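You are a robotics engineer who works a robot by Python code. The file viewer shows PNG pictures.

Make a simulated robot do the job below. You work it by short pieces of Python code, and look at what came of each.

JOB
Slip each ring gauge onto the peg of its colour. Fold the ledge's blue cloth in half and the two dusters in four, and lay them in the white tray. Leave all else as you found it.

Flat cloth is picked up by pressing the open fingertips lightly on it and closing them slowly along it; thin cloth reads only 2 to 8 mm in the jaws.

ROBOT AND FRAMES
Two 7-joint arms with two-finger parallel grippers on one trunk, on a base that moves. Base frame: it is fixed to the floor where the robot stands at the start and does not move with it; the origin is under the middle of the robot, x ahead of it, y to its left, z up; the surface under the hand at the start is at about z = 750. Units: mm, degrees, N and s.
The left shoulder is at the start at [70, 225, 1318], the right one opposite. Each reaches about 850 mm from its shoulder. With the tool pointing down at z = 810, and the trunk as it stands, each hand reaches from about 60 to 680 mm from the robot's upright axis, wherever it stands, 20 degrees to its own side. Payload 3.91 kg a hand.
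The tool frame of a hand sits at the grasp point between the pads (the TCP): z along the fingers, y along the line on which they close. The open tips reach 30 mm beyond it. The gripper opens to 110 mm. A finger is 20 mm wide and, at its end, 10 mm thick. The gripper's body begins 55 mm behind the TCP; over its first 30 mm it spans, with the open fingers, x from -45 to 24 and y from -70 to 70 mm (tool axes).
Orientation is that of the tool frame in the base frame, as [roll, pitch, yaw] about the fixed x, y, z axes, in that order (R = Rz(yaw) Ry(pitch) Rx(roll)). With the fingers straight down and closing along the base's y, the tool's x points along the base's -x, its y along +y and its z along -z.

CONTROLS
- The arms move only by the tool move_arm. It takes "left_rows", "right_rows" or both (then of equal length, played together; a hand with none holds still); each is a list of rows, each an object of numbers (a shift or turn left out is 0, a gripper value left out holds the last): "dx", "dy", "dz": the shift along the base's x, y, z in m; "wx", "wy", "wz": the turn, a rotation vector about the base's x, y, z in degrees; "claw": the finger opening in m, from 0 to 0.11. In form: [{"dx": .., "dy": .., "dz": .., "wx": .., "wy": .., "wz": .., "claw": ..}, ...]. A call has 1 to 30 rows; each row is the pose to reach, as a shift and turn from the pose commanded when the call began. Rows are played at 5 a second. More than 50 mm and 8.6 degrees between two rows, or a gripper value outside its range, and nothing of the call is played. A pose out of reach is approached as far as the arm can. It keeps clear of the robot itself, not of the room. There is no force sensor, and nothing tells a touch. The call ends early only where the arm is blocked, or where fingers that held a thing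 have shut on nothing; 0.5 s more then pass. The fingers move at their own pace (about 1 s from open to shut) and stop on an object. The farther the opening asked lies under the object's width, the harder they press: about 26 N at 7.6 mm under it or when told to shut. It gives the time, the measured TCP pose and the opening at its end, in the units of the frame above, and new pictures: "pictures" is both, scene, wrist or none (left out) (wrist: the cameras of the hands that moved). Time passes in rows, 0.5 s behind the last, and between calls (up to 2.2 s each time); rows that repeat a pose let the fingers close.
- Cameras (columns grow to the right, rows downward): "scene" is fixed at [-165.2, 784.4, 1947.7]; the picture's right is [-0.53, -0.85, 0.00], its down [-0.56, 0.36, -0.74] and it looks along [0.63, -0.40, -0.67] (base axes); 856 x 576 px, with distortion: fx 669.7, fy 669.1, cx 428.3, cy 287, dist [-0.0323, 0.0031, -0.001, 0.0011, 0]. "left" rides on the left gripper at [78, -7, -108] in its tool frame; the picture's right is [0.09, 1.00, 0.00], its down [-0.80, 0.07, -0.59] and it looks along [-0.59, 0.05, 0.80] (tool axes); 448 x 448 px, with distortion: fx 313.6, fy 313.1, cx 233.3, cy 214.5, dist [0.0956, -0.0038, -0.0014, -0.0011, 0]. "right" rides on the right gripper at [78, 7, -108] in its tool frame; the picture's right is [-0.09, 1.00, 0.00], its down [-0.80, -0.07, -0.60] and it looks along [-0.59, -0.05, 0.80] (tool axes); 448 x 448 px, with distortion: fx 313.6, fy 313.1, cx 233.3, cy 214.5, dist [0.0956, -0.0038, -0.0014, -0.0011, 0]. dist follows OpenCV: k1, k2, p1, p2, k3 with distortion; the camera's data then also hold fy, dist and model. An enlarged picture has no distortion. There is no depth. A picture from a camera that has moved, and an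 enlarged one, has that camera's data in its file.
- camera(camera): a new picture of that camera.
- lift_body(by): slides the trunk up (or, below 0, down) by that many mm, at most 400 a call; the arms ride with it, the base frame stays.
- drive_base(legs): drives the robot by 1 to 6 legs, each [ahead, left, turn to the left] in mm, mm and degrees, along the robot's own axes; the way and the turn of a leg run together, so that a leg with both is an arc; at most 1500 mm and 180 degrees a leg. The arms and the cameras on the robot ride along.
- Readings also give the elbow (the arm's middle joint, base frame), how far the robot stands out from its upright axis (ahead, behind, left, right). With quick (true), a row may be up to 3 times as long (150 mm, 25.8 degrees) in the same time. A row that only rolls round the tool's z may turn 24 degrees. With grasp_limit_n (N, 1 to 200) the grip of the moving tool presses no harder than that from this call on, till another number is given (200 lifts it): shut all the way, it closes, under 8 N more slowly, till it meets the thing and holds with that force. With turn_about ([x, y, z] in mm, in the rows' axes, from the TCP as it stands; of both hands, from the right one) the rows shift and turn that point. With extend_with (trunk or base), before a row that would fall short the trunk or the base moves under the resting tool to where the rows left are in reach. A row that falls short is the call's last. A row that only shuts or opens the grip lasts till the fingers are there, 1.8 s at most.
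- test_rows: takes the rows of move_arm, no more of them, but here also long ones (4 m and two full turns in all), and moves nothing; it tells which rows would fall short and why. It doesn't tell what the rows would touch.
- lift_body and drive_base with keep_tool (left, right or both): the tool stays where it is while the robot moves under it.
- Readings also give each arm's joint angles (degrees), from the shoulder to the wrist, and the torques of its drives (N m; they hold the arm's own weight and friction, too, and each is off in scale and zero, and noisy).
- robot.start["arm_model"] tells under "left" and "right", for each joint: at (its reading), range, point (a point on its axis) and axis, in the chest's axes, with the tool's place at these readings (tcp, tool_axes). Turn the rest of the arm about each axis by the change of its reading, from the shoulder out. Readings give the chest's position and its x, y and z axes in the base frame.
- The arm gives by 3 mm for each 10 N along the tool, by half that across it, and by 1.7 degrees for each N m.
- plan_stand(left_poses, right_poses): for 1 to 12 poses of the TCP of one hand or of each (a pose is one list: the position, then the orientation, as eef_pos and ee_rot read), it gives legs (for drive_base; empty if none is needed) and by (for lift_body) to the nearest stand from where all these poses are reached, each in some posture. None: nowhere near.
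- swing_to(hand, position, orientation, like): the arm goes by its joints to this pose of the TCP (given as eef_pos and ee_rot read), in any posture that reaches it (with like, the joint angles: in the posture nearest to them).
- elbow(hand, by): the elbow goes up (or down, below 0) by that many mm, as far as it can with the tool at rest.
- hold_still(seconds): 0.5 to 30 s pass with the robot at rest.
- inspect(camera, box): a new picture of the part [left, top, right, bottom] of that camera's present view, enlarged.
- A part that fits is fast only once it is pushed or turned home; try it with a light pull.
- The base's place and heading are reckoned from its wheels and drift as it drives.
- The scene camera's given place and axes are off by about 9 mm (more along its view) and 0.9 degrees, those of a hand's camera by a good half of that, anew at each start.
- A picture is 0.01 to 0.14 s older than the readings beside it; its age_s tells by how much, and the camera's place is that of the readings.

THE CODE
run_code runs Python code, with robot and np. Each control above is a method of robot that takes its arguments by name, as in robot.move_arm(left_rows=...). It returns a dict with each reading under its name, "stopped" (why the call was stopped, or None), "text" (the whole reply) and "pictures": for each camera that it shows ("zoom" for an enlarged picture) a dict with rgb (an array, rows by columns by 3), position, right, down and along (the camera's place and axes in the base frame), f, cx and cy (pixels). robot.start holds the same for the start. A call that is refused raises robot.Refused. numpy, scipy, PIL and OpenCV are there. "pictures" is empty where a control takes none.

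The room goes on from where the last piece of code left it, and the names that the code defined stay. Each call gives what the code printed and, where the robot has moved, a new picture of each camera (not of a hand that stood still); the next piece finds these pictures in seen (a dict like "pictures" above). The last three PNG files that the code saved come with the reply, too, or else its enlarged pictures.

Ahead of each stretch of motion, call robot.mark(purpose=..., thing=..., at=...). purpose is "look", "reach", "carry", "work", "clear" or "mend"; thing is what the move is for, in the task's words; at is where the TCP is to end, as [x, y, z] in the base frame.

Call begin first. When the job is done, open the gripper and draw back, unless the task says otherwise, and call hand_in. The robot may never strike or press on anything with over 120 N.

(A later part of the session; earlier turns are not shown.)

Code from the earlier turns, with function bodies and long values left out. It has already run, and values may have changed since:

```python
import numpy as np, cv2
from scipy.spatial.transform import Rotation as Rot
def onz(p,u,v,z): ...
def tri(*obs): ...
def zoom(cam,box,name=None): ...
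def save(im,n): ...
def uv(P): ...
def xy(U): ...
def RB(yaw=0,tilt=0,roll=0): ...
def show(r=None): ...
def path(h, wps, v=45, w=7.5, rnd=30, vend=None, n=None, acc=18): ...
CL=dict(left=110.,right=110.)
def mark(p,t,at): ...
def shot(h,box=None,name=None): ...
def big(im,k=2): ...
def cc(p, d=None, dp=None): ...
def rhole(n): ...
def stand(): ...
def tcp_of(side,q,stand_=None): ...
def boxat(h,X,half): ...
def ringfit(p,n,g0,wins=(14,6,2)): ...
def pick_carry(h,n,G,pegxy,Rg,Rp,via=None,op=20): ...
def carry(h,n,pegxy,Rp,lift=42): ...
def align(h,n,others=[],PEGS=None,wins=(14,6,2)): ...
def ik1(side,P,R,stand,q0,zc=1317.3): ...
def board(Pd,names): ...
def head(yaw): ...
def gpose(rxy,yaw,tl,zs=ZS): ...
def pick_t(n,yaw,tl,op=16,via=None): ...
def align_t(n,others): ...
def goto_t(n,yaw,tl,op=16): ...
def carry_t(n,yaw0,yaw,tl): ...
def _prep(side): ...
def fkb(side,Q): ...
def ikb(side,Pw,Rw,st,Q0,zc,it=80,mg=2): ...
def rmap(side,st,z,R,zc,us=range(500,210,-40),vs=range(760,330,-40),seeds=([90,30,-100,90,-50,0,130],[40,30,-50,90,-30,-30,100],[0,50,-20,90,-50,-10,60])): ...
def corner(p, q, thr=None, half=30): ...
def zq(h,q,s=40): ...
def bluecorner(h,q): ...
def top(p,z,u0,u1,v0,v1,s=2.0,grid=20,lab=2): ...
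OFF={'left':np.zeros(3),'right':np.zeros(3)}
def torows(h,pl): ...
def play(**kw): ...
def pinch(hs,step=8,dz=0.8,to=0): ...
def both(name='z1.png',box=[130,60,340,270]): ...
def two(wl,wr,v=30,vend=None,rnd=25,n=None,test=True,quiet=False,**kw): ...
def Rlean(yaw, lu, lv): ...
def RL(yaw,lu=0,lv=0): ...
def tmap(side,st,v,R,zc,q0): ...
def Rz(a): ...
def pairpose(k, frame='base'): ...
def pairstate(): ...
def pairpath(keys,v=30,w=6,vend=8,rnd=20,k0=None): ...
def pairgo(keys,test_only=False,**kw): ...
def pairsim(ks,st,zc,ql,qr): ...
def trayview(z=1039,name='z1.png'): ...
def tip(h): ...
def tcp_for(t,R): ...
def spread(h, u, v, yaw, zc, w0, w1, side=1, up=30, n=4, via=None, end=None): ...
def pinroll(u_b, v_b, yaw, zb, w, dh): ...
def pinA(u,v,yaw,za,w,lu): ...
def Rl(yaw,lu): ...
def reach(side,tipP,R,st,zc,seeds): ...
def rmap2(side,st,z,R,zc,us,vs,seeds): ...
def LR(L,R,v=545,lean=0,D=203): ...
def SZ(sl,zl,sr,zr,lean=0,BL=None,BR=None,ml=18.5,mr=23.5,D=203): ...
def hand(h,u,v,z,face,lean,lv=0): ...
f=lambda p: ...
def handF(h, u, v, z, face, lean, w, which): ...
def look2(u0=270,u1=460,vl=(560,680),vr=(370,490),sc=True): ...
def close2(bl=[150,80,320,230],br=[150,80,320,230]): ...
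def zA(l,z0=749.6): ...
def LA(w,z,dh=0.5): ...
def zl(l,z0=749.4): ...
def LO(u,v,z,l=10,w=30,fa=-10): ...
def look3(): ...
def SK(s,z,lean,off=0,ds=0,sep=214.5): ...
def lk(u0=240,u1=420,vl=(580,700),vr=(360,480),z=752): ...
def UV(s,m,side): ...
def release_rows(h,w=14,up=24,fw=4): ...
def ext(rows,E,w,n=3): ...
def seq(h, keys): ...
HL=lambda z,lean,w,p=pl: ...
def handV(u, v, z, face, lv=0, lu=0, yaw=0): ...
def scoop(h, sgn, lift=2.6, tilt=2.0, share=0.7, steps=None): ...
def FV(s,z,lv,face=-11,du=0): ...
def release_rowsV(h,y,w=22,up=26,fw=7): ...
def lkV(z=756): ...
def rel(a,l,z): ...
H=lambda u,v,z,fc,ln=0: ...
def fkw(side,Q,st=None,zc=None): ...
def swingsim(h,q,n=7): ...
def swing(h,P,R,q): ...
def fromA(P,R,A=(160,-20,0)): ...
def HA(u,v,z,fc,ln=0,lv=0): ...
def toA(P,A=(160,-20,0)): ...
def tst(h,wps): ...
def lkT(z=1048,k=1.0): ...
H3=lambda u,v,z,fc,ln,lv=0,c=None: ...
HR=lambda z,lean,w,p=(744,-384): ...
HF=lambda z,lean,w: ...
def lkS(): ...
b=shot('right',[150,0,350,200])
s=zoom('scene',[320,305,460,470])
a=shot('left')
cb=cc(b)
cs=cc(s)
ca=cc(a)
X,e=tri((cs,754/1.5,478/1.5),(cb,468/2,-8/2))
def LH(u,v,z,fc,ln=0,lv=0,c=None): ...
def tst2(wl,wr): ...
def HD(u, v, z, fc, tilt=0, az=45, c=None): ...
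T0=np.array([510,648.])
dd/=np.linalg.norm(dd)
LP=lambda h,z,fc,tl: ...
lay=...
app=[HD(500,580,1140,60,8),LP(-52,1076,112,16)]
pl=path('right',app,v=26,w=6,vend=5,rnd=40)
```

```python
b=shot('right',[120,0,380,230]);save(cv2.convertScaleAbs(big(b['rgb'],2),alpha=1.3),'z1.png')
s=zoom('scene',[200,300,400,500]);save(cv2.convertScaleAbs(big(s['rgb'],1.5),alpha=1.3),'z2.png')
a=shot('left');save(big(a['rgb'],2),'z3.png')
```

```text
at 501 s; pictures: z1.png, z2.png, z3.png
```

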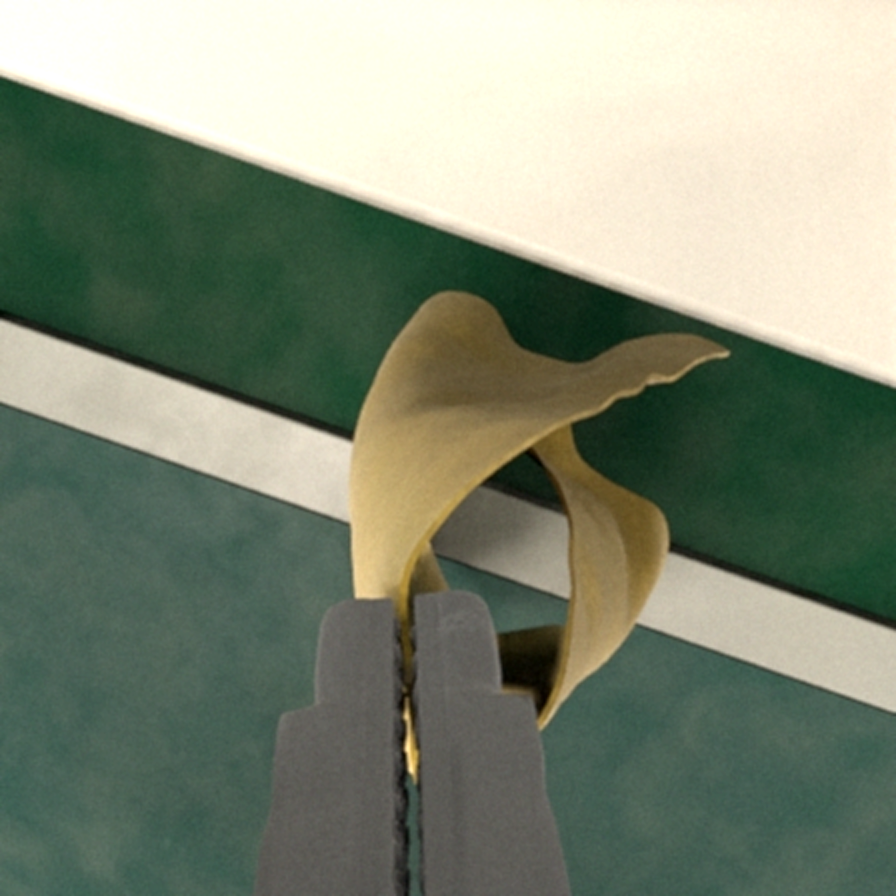

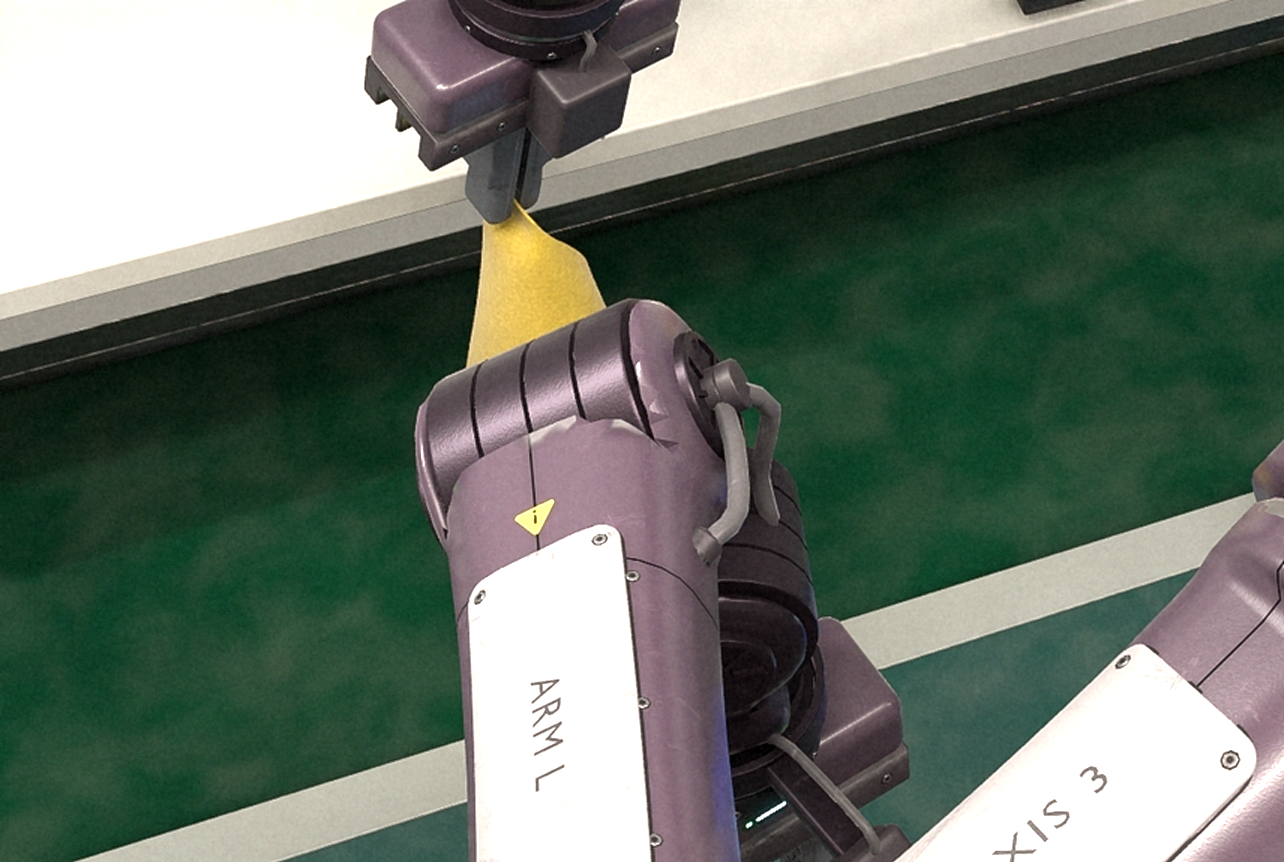

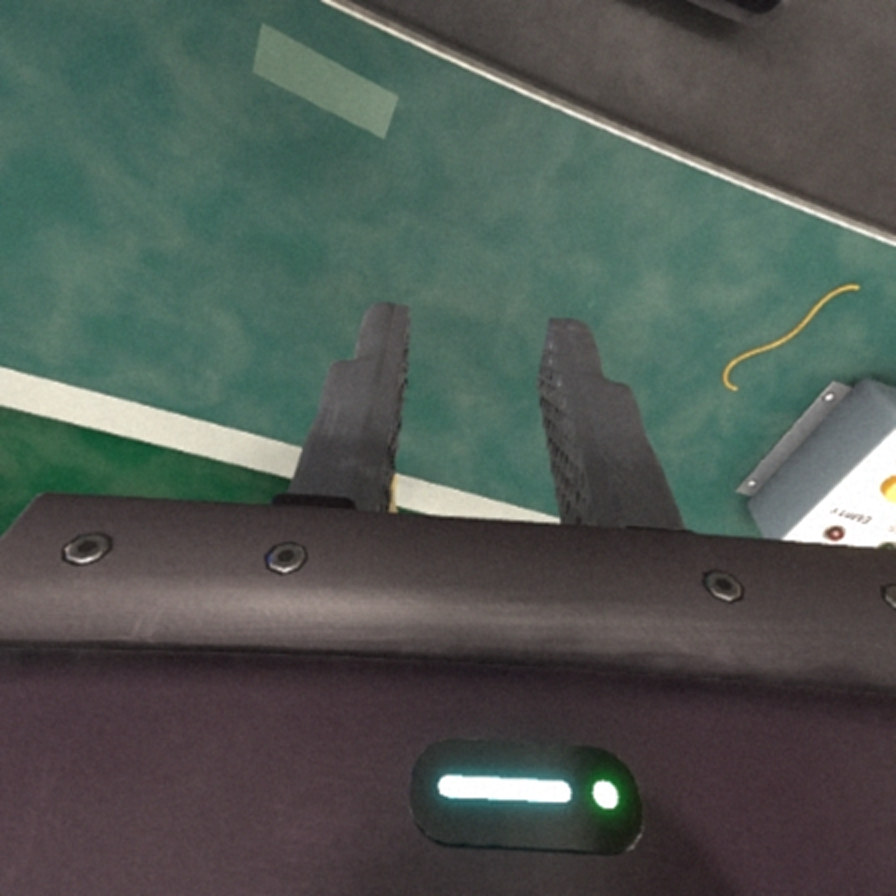

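```python
print(tip('right'))
for z in(765,776,790): print(z,uv(onz(cc(a),394/2,477/2,z)))
k=0.5
for nm,q,z in[('Y2',(730,352),845),('Y4',(530,452),860),('bulgeR',(668,545),830),('bulgeB',(450,292),820)]:
    print(nm,uv(onz(cc(b),q[0]*k,q[1]*k,z)))
a2=shot('left',[150,200,270,270]);save(big(a2['rgb'],2),'z3.png')
```

```text
[ 548.2  683.9 1075. ]
765 [484.6 695.1 765. ]
776 [475.  693.3 776. ]
790 [462.7 690.9 790. ]
Y2 [611.5 623.8 845. ]
Y4 [564.1 673.5 860. ]
bulgeR [546.8 615.7 830. ]
bulgeB [601.5 717.2 820. ]
at 503 s; pictures: z3.png
```

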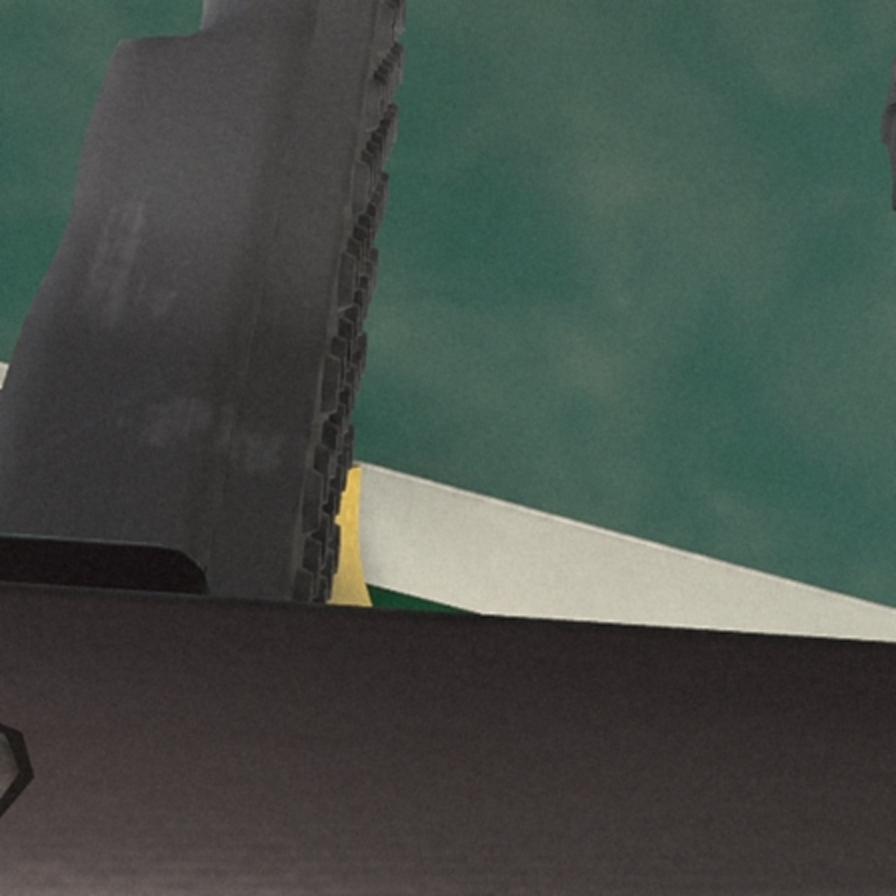

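```python
lay1=[LP(-50,1050,126,16),LP(0,1046,132,16),LP(60,1039,136,16),LP(118,1000,146,18),LP(175,938,165,18)]
pl=path('right',lay1,v=18,w=6,vend=8,rnd=22);t=play(right=pl,test=True)
if 'every row' in t['text']:
    play(right=pl)
    b=shot('right');save(cv2.convertScaleAbs(big(b['rgb'],2),alpha=1.3),'z1.png')
    s=zoom('scene',[260,380,460,540]);save(cv2.convertScaleAbs(big(s['rgb'],1.5),alpha=1.3),'z2.png')
    a=shot('left');save(big(a['rgb'],2),'z3.png')
```

```text
18 rows: every row is in reach
left uvz [ 245.9  665.6 1010.3] rpy [ 179.9    0.2 -174.7] w 33.5 q [ 50.  71. -72. 122. -79. -21. 114.] el [ -29.  730. 1330.]
right uvz [375.8 521.5 966.9] rpy [170.9 -15.2  66.8] w 1.8 q [  85.  -10. -121.   95.  -63.  -25.  -22.] el [ 531.  332. 1366.]
t 507.2 base uv [151.9 235.6] 38.2 chest z 1400.1 stopped None
at 507 s; pictures: scene, right, z1.png, z2.png, z3.png
```

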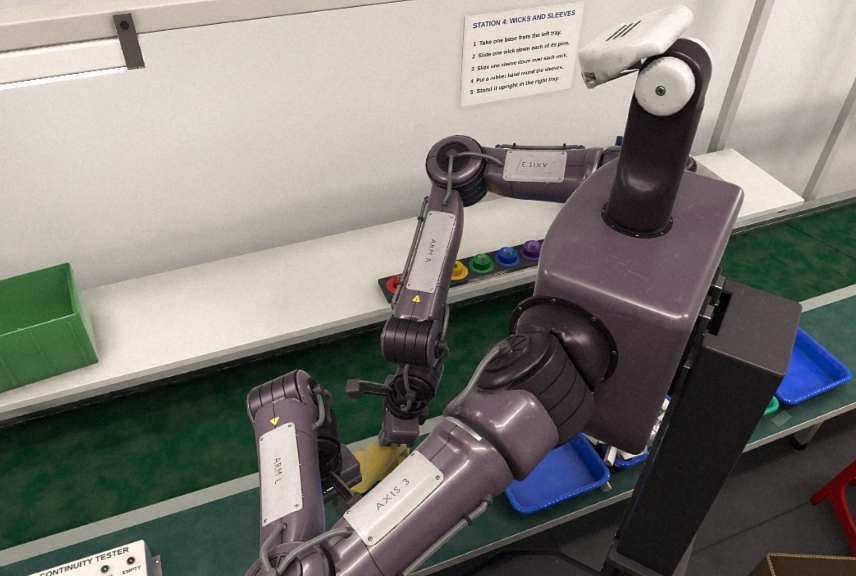

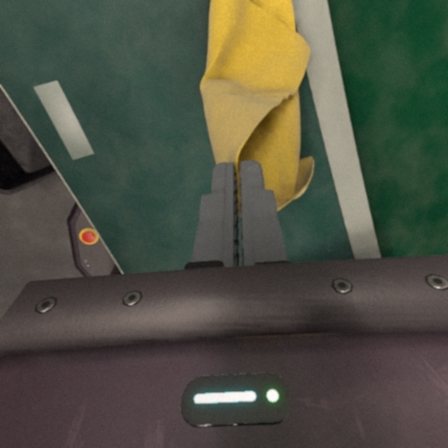

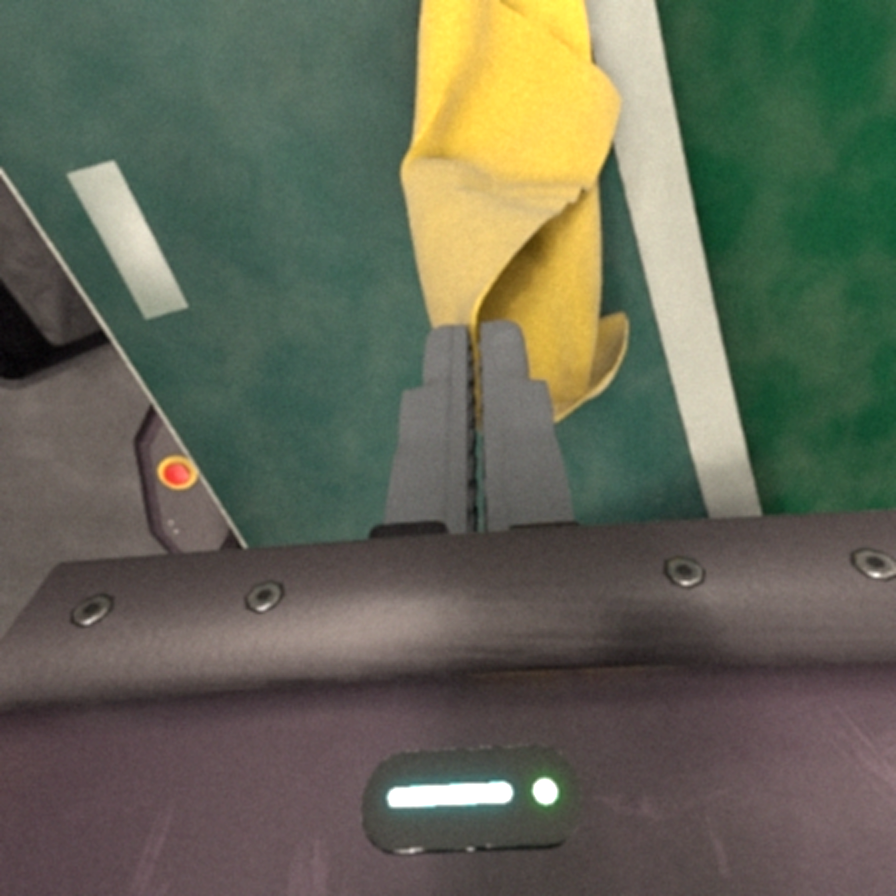

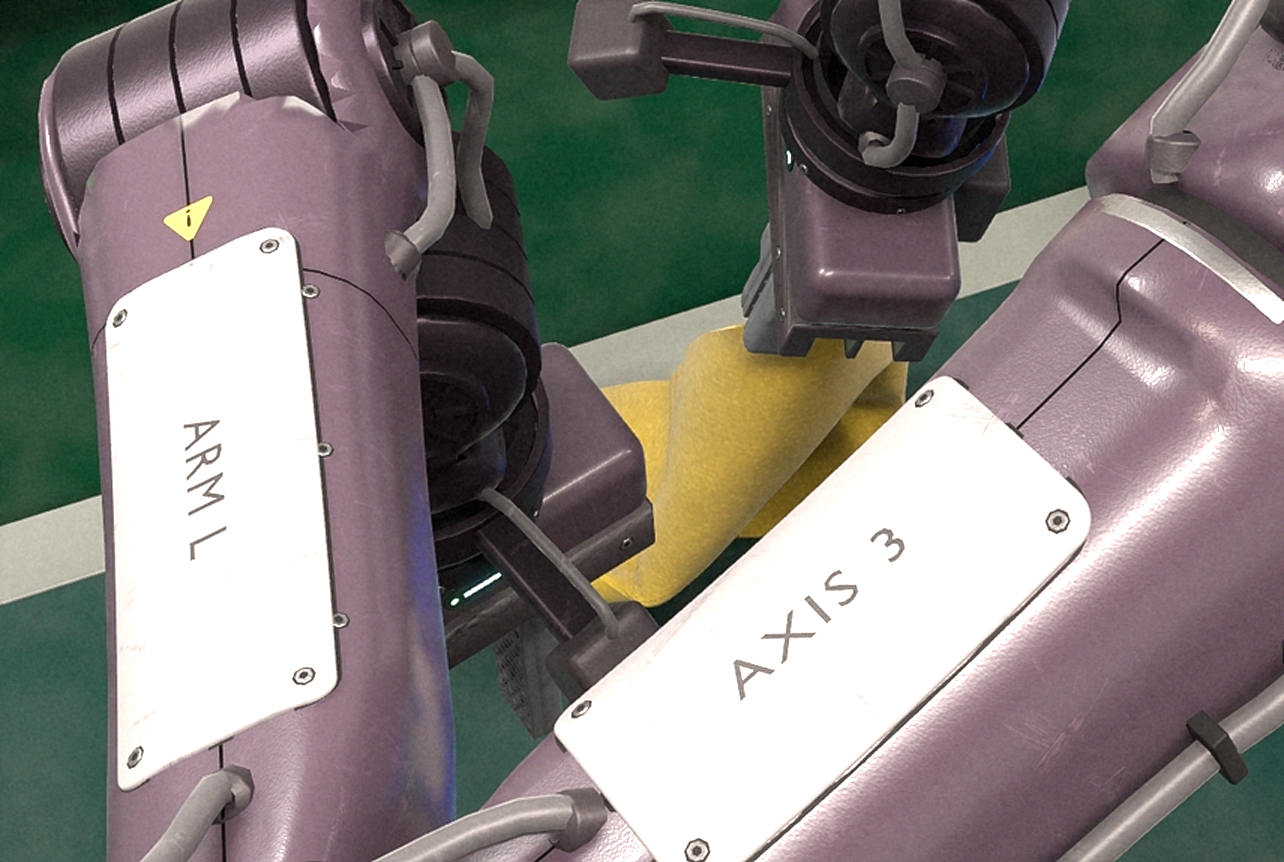

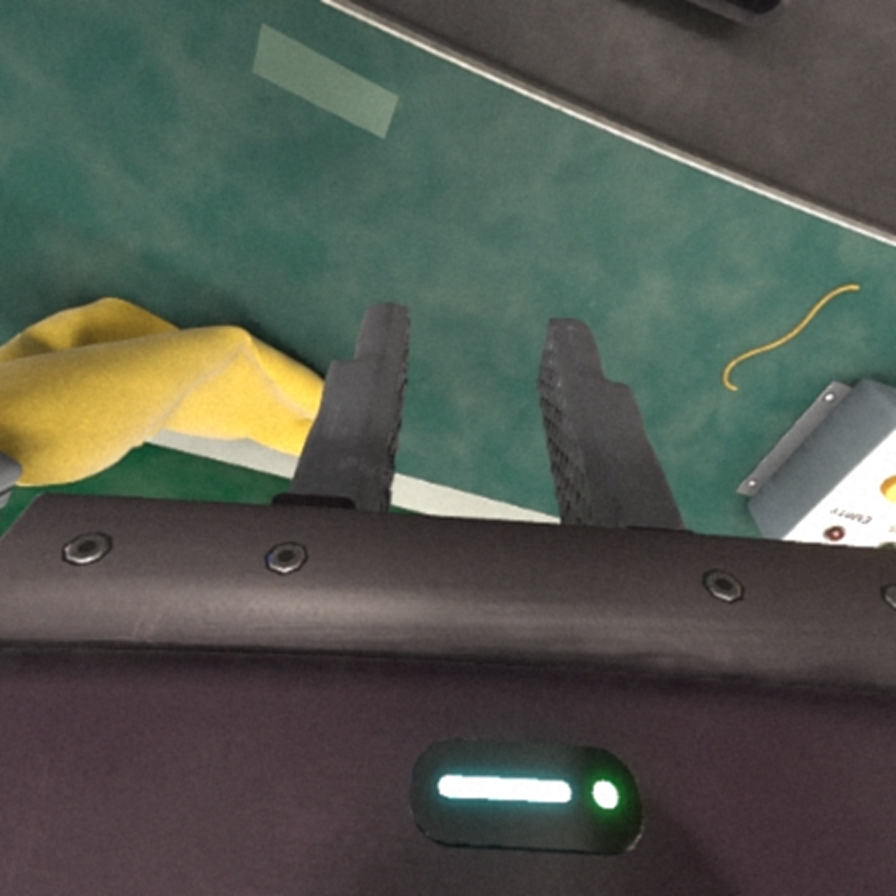

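```python
lay2=[LP(222,885,192,18),LP(270,828,225,18),LP(308,782,256,18),LP(324,764,268,18)]
pl=path('right',lay2,v=20,w=8,vend=6,rnd=22);t=play(right=pl,test=True)
if 'every row' in t['text']:
    play(right=pl);print(tip('right'))
    b=shot('right');save(cv2.convertScaleAbs(big(b['rgb'],2),alpha=1.3),'z1.png')
    s=zoom('scene',[290,420,490,576]);save(cv2.convertScaleAbs(big(s['rgb'],1.5),alpha=1.3),'z2.png')
    a=shot('left');save(big(a['rgb'],2),'z3.png')
```

```text
14 rows: every row is in reach
left uvz [ 245.8  665.4 1010.3] rpy [ 179.9    0.1 -174.7] w 33.5 q [ 50.  71. -72. 122. -79. -21. 114.] el [ -29.  730. 1329.]
right uvz [265.4 420.2 792.3] rpy [166.7  12.1 166.6] w 1.8 q [  48.  -12. -131.   78.  -49.  -52. -138.] el [ 463.  286. 1196.]
t 510.5 base uv [151.9 235.6] 38.2 chest z 1399.3 stopped None
[271.9 426.7 763.8]
at 511 s; pictures: scene, right, z1.png, z2.png, z3.png
```

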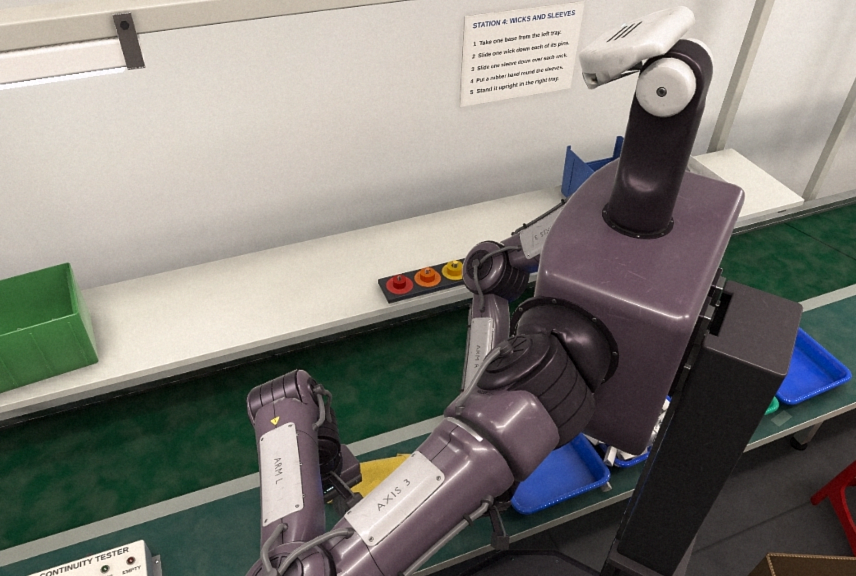

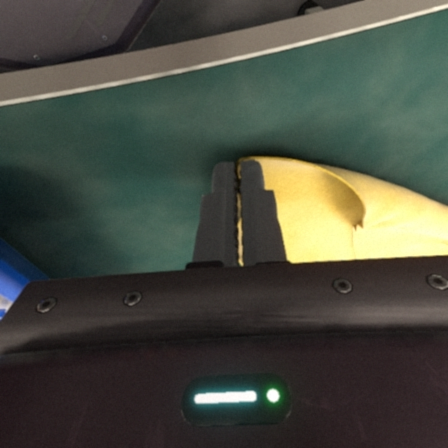

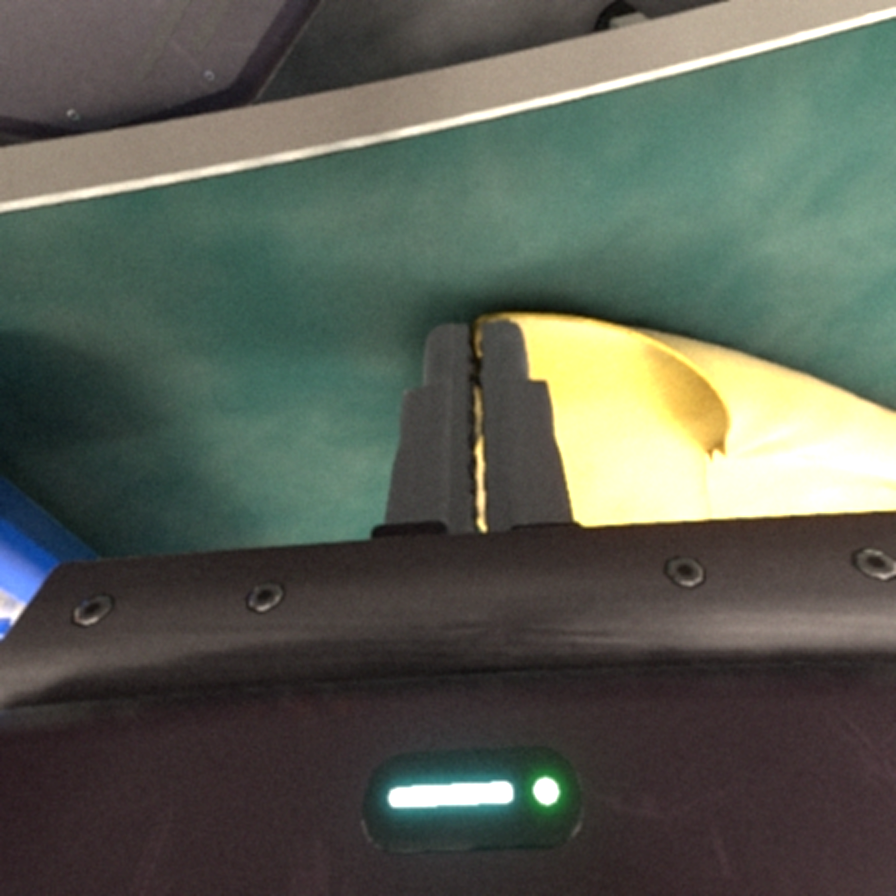

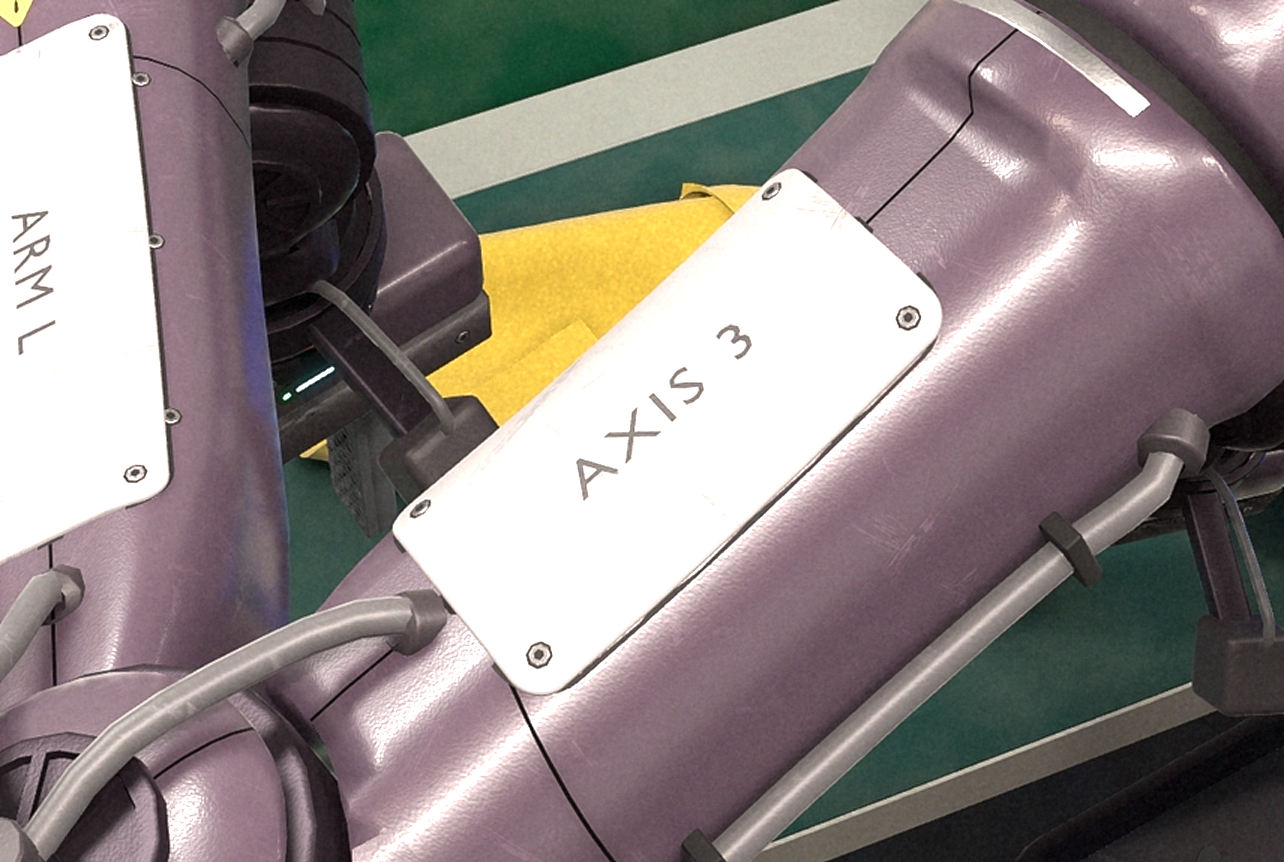

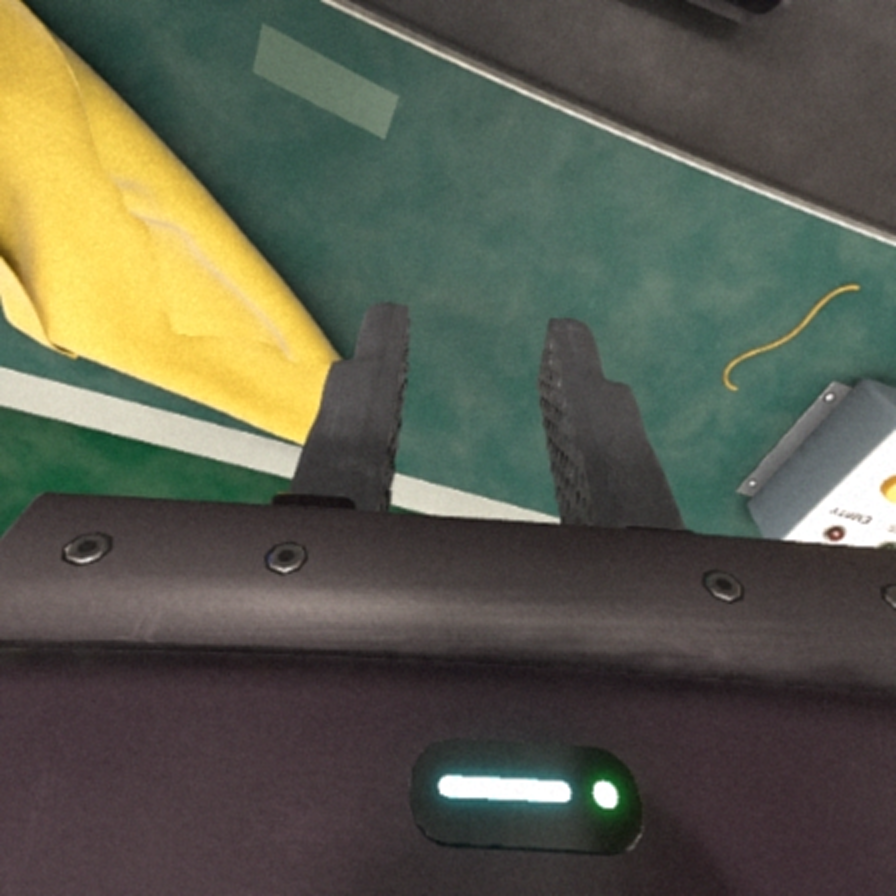

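```python
a=shot('left',[0,0,230,240]);save(cv2.convertScaleAbs(big(a['rgb'],2),alpha=1.0),'z1.png')
save(top(a,752,240,520,420,720,3.2),'z2.png')
s=zoom('scene',[310,440,450,540]);save(cv2.convertScaleAbs(top(s,752,240,520,420,720,3.2),alpha=1.2),'z3.png')
```

```text
at 511 s; pictures: z1.png, z2.png, z3.png
```

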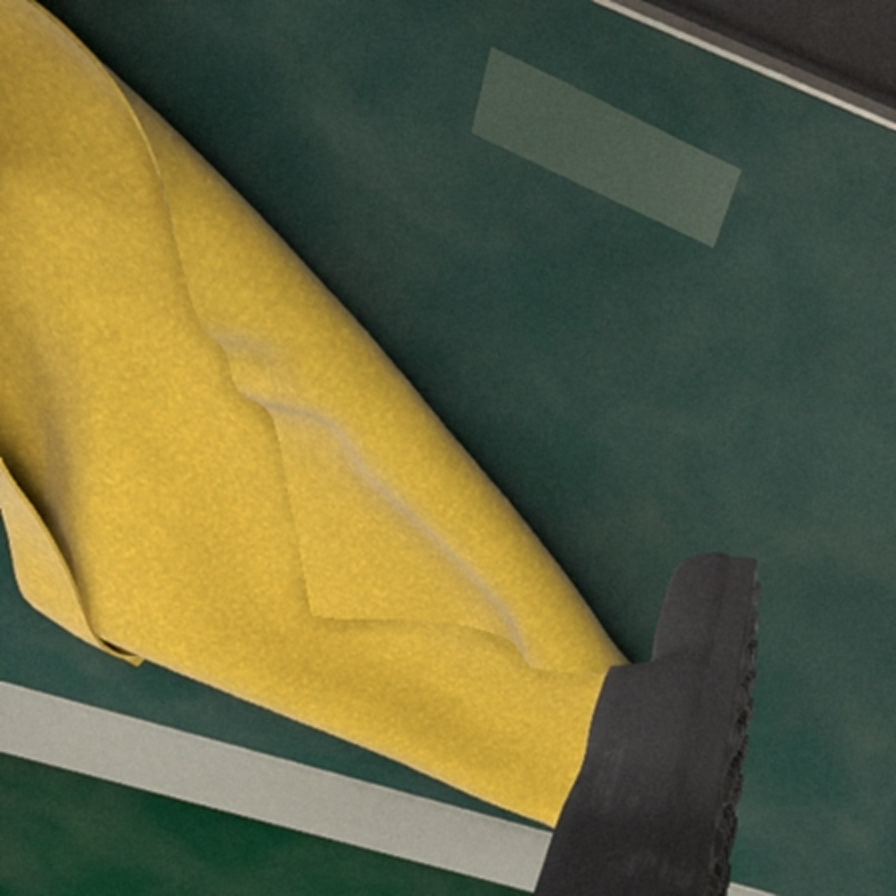

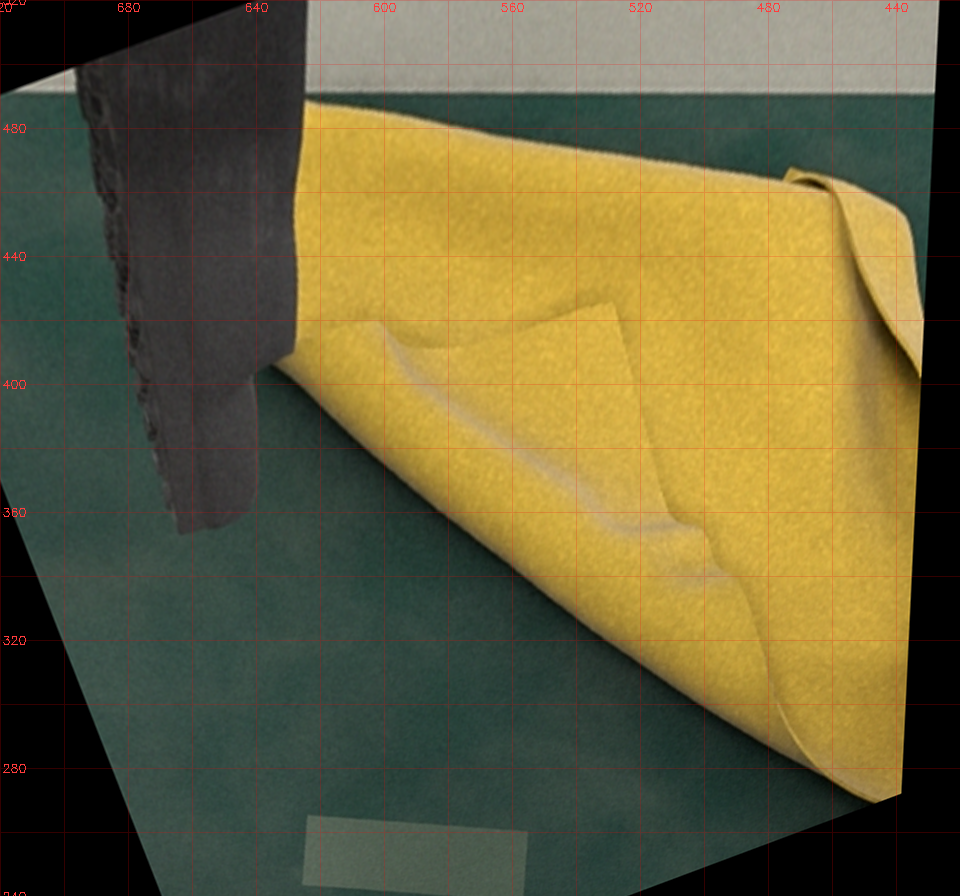

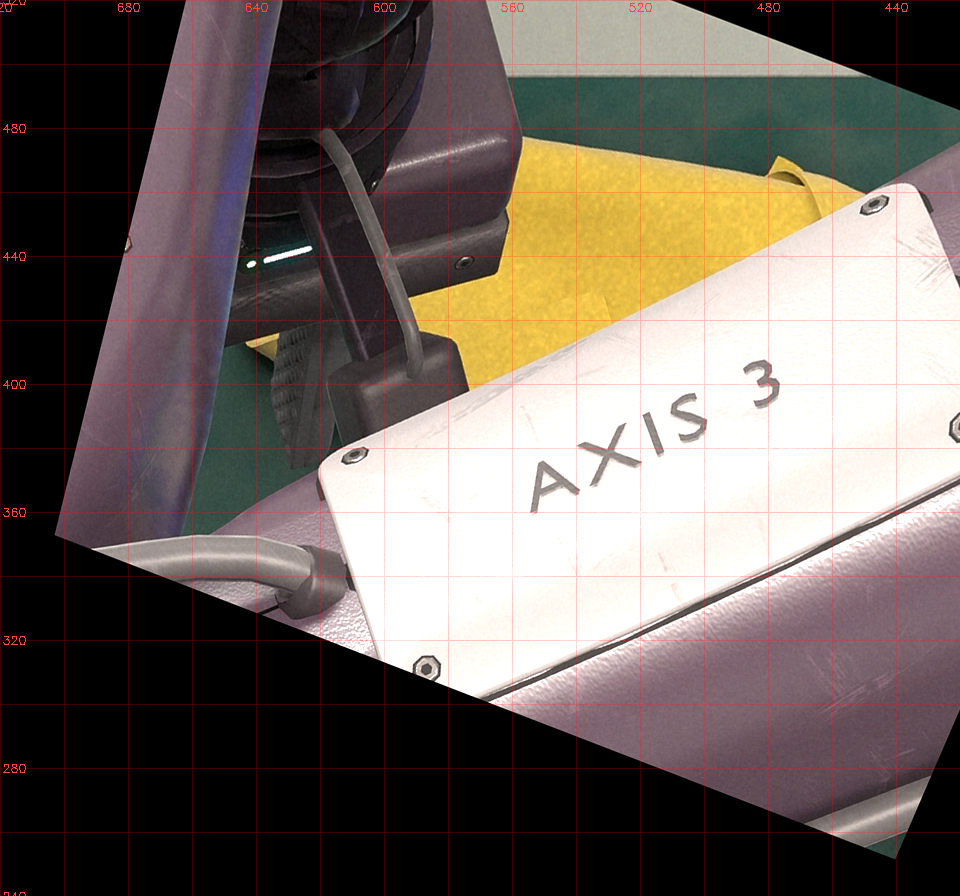

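```python
show();print(CL,OFF)
nn=np.array([-0.804,0.595]);Y2=np.array([426,528.])
pinp=Y2-16*nn
P,R,_=handF('left',*pinp,800,-36.5,0,16,1)
wl=[(xy([350,620,900]),RB(-50),None),(P,R,None)]
pl=path('left',wl,v=40,w=8.2,vend=8,rnd=50);pl=[(p,R_,16.) for p,R_,c in pl]
t=play(left=pl,test=True)
if 'every row' in t['text']:
    mark('reach','yellow duster (folded-over flap)',P)
    play(left=pl)
    a=shot('left');save(big(a['rgb'],2),'z1.png')
    s=zoom('scene',[300,425,490,576]);save(cv2.convertScaleAbs(big(s['rgb'],1.5),alpha=1.2),'z2.png')
    save(cv2.convertScaleAbs(top(s,752,220,520,360,720,3),alpha=1.2),'z3.png')
```

```text
left uvz [ 245.8  665.4 1010.3] rpy [ 179.9    0.1 -174.7] w 33.5 q [ 50.  71. -72. 122. -79. -21. 114.] el [ -29.  730. 1329.]
right uvz [265.4 420.2 792.3] rpy [166.7  12.1 166.6] w 1.8 q [  48.  -12. -131.   78.  -49.  -52. -138.] el [ 463.  286. 1196.]
t 510.5 base uv [151.9 235.6] 38.2 chest z 1399.3 stopped None
{'left': 34.0, 'right': 0.0} {'left': array([0., 0., 0.]), 'right': array([0., 0., 0.])}
20 rows: every row is in reach
left uvz [431.7 523.6 829.8] rpy [179.9   0.4  43.8] w 15.5 q [  56.   17. -102.   74.  -58.  -24.  -21.] el [ 215.  657. 1234.]
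right uvz [265.4 420.3 792.6] rpy [166.7  12.2 166.5] w 1.8 q [  48.  -12. -131.   78.  -49.  -52. -138.] el [ 462.  287. 1196.]
t 515.5 base uv [151.9 235.6] 38.2 chest z 1399.6 stopped None
at 516 s; pictures: scene, left, z1.png, z2.png, z3.png
```

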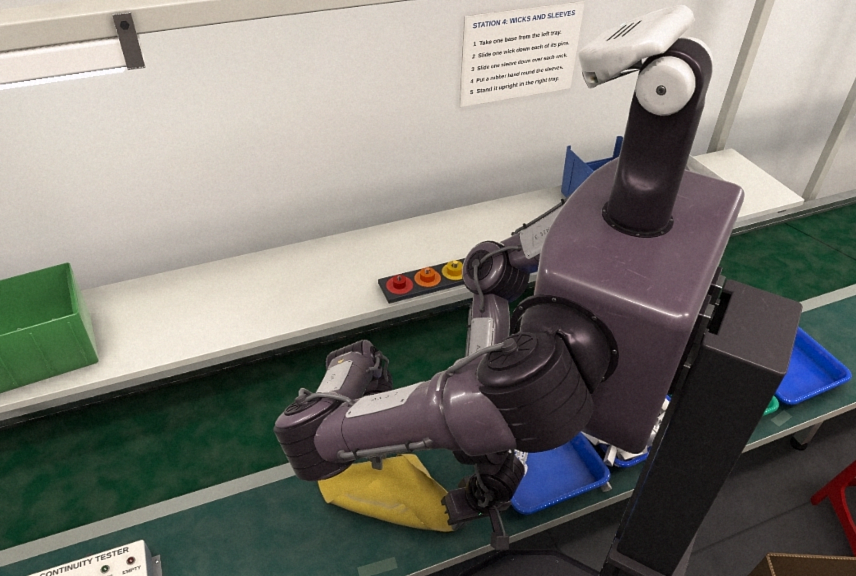

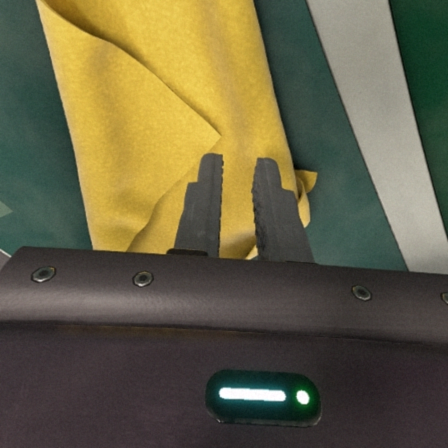

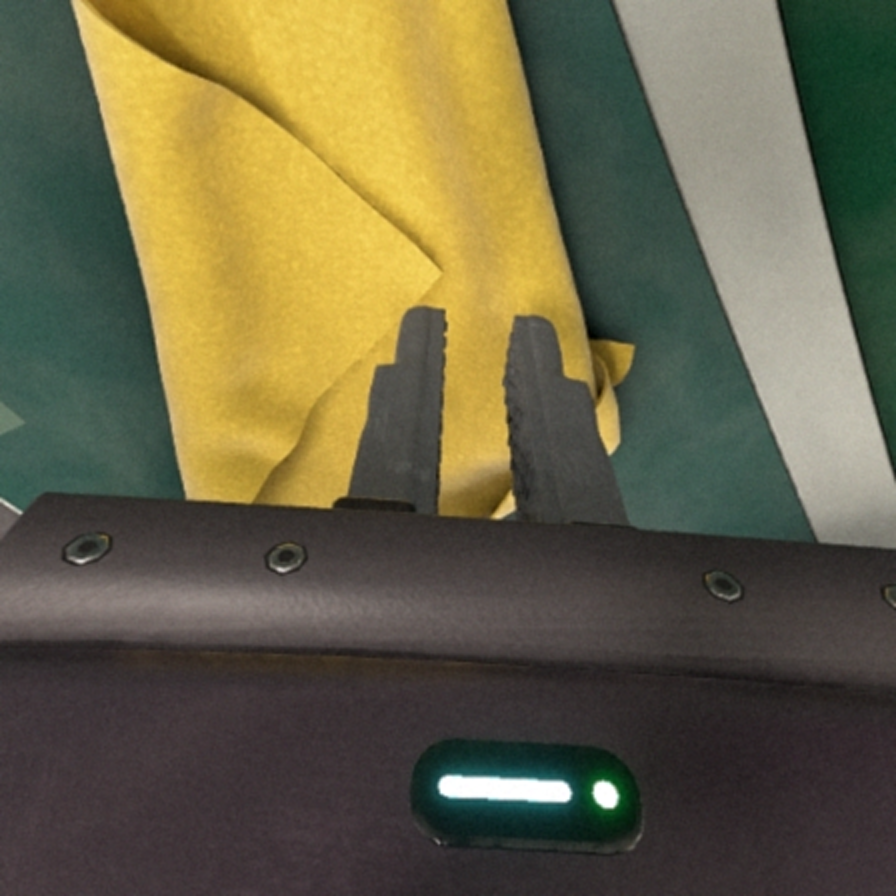

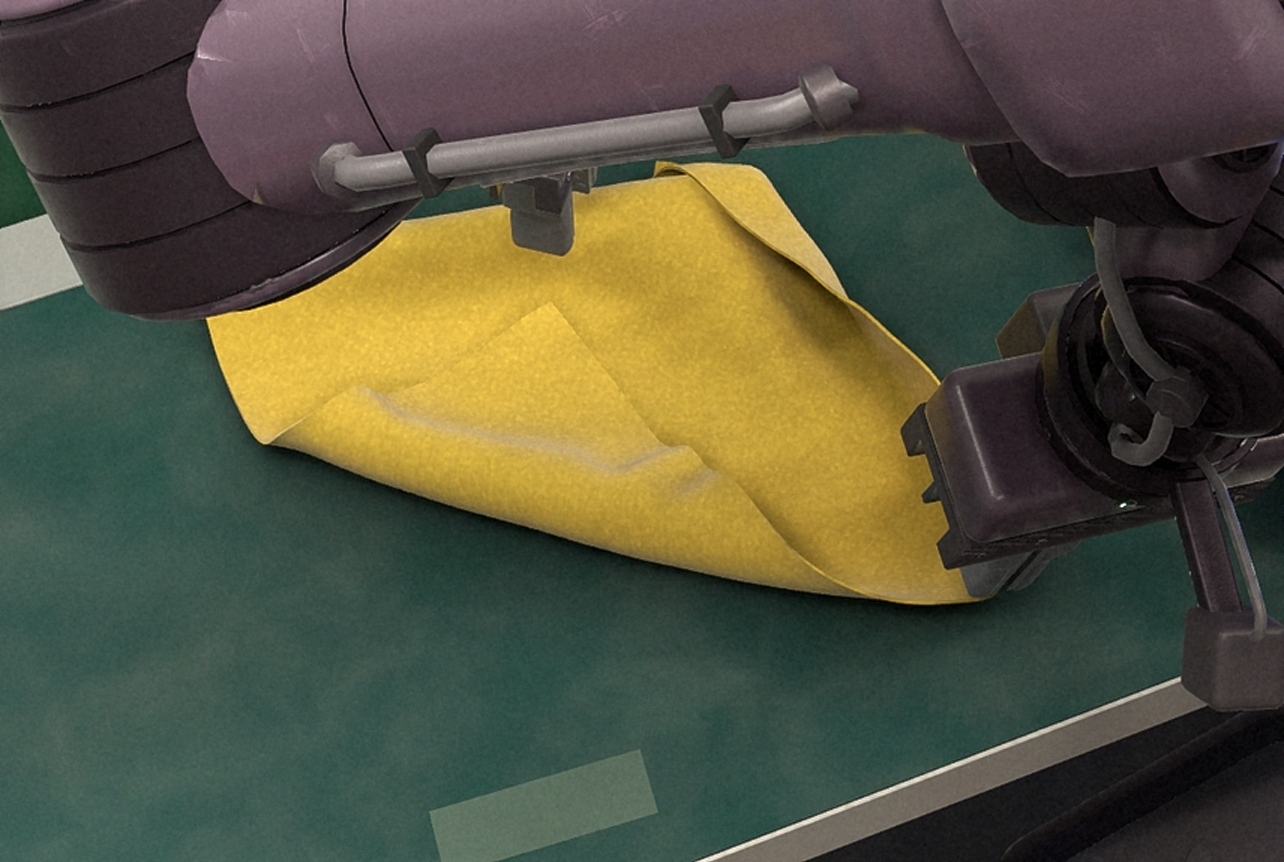

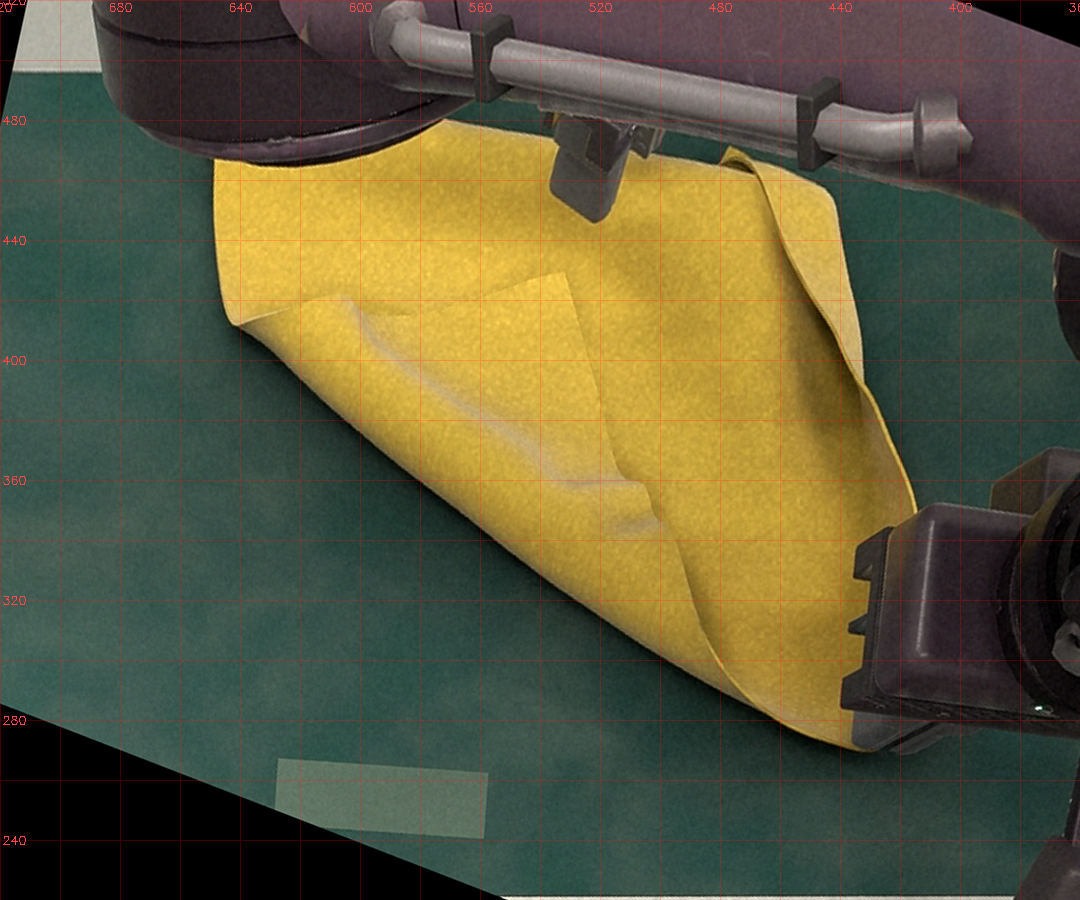

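```python
Y2=uv(onz(cc(a),221,135.5,754))[:2];print(Y2)
pinp=Y2-8*nn
HL=lambda z,w,dh:handF('left',*pinp,z,-36.5,-np.degrees(np.arcsin(dh/w)),w,1)
kl=[(HL(772,21,0.5),2),(HL(757,21,0.5),1),(HL(749.6,21,0.5),2)]+[(HL(749.6,w,1.0),1) for w in (28,38,49,60,71,82,93,102,109)]+[(HL(751,109,3),1),(HL(762,109,8),2),(HL(800,109,6),2)]
rl=seq('left',kl);rl=[(p,R_,max(c,21.)) for p,R_,c in rl]
t=play(left=rl,test=True)
def lkY():
    a=shot('left');save(big(a['rgb'],2),'z1.png')
    s=zoom('scene',[300,425,490,576]);save(cv2.convertScaleAbs(big(s['rgb'],1.5),alpha=1.2),'z2.png')
    save(cv2.convertScaleAbs(top(s,752,220,520,360,720,3),alpha=1.2),'z3.png');return a,s
if 'every row' in t['text']:
    mark('work','yellow duster (sweep the flap open)',kl[-3][0][0])
    play(left=rl);a,s=lkY()
```

```text
[424.  530.5]
19 rows: every row is in reach
left uvz [387.6 557.  833. ] rpy [-176.8   -0.5   43.6] w 108.8 q [  58.   24. -105.   81.  -59.  -26.  -20.] el [ 189.  682. 1245.]
right uvz [265.5 420.3 792.9] rpy [166.7  12.2 166.5] w 1.8 q [  48.  -12. -131.   78.  -49.  -52. -138.] el [ 462.  287. 1197.]
t 519.8 base uv [151.8 235.6] 38.2 chest z 1400.0 stopped None
at 520 s; pictures: scene, left, z1.png, z2.png, z3.png
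```

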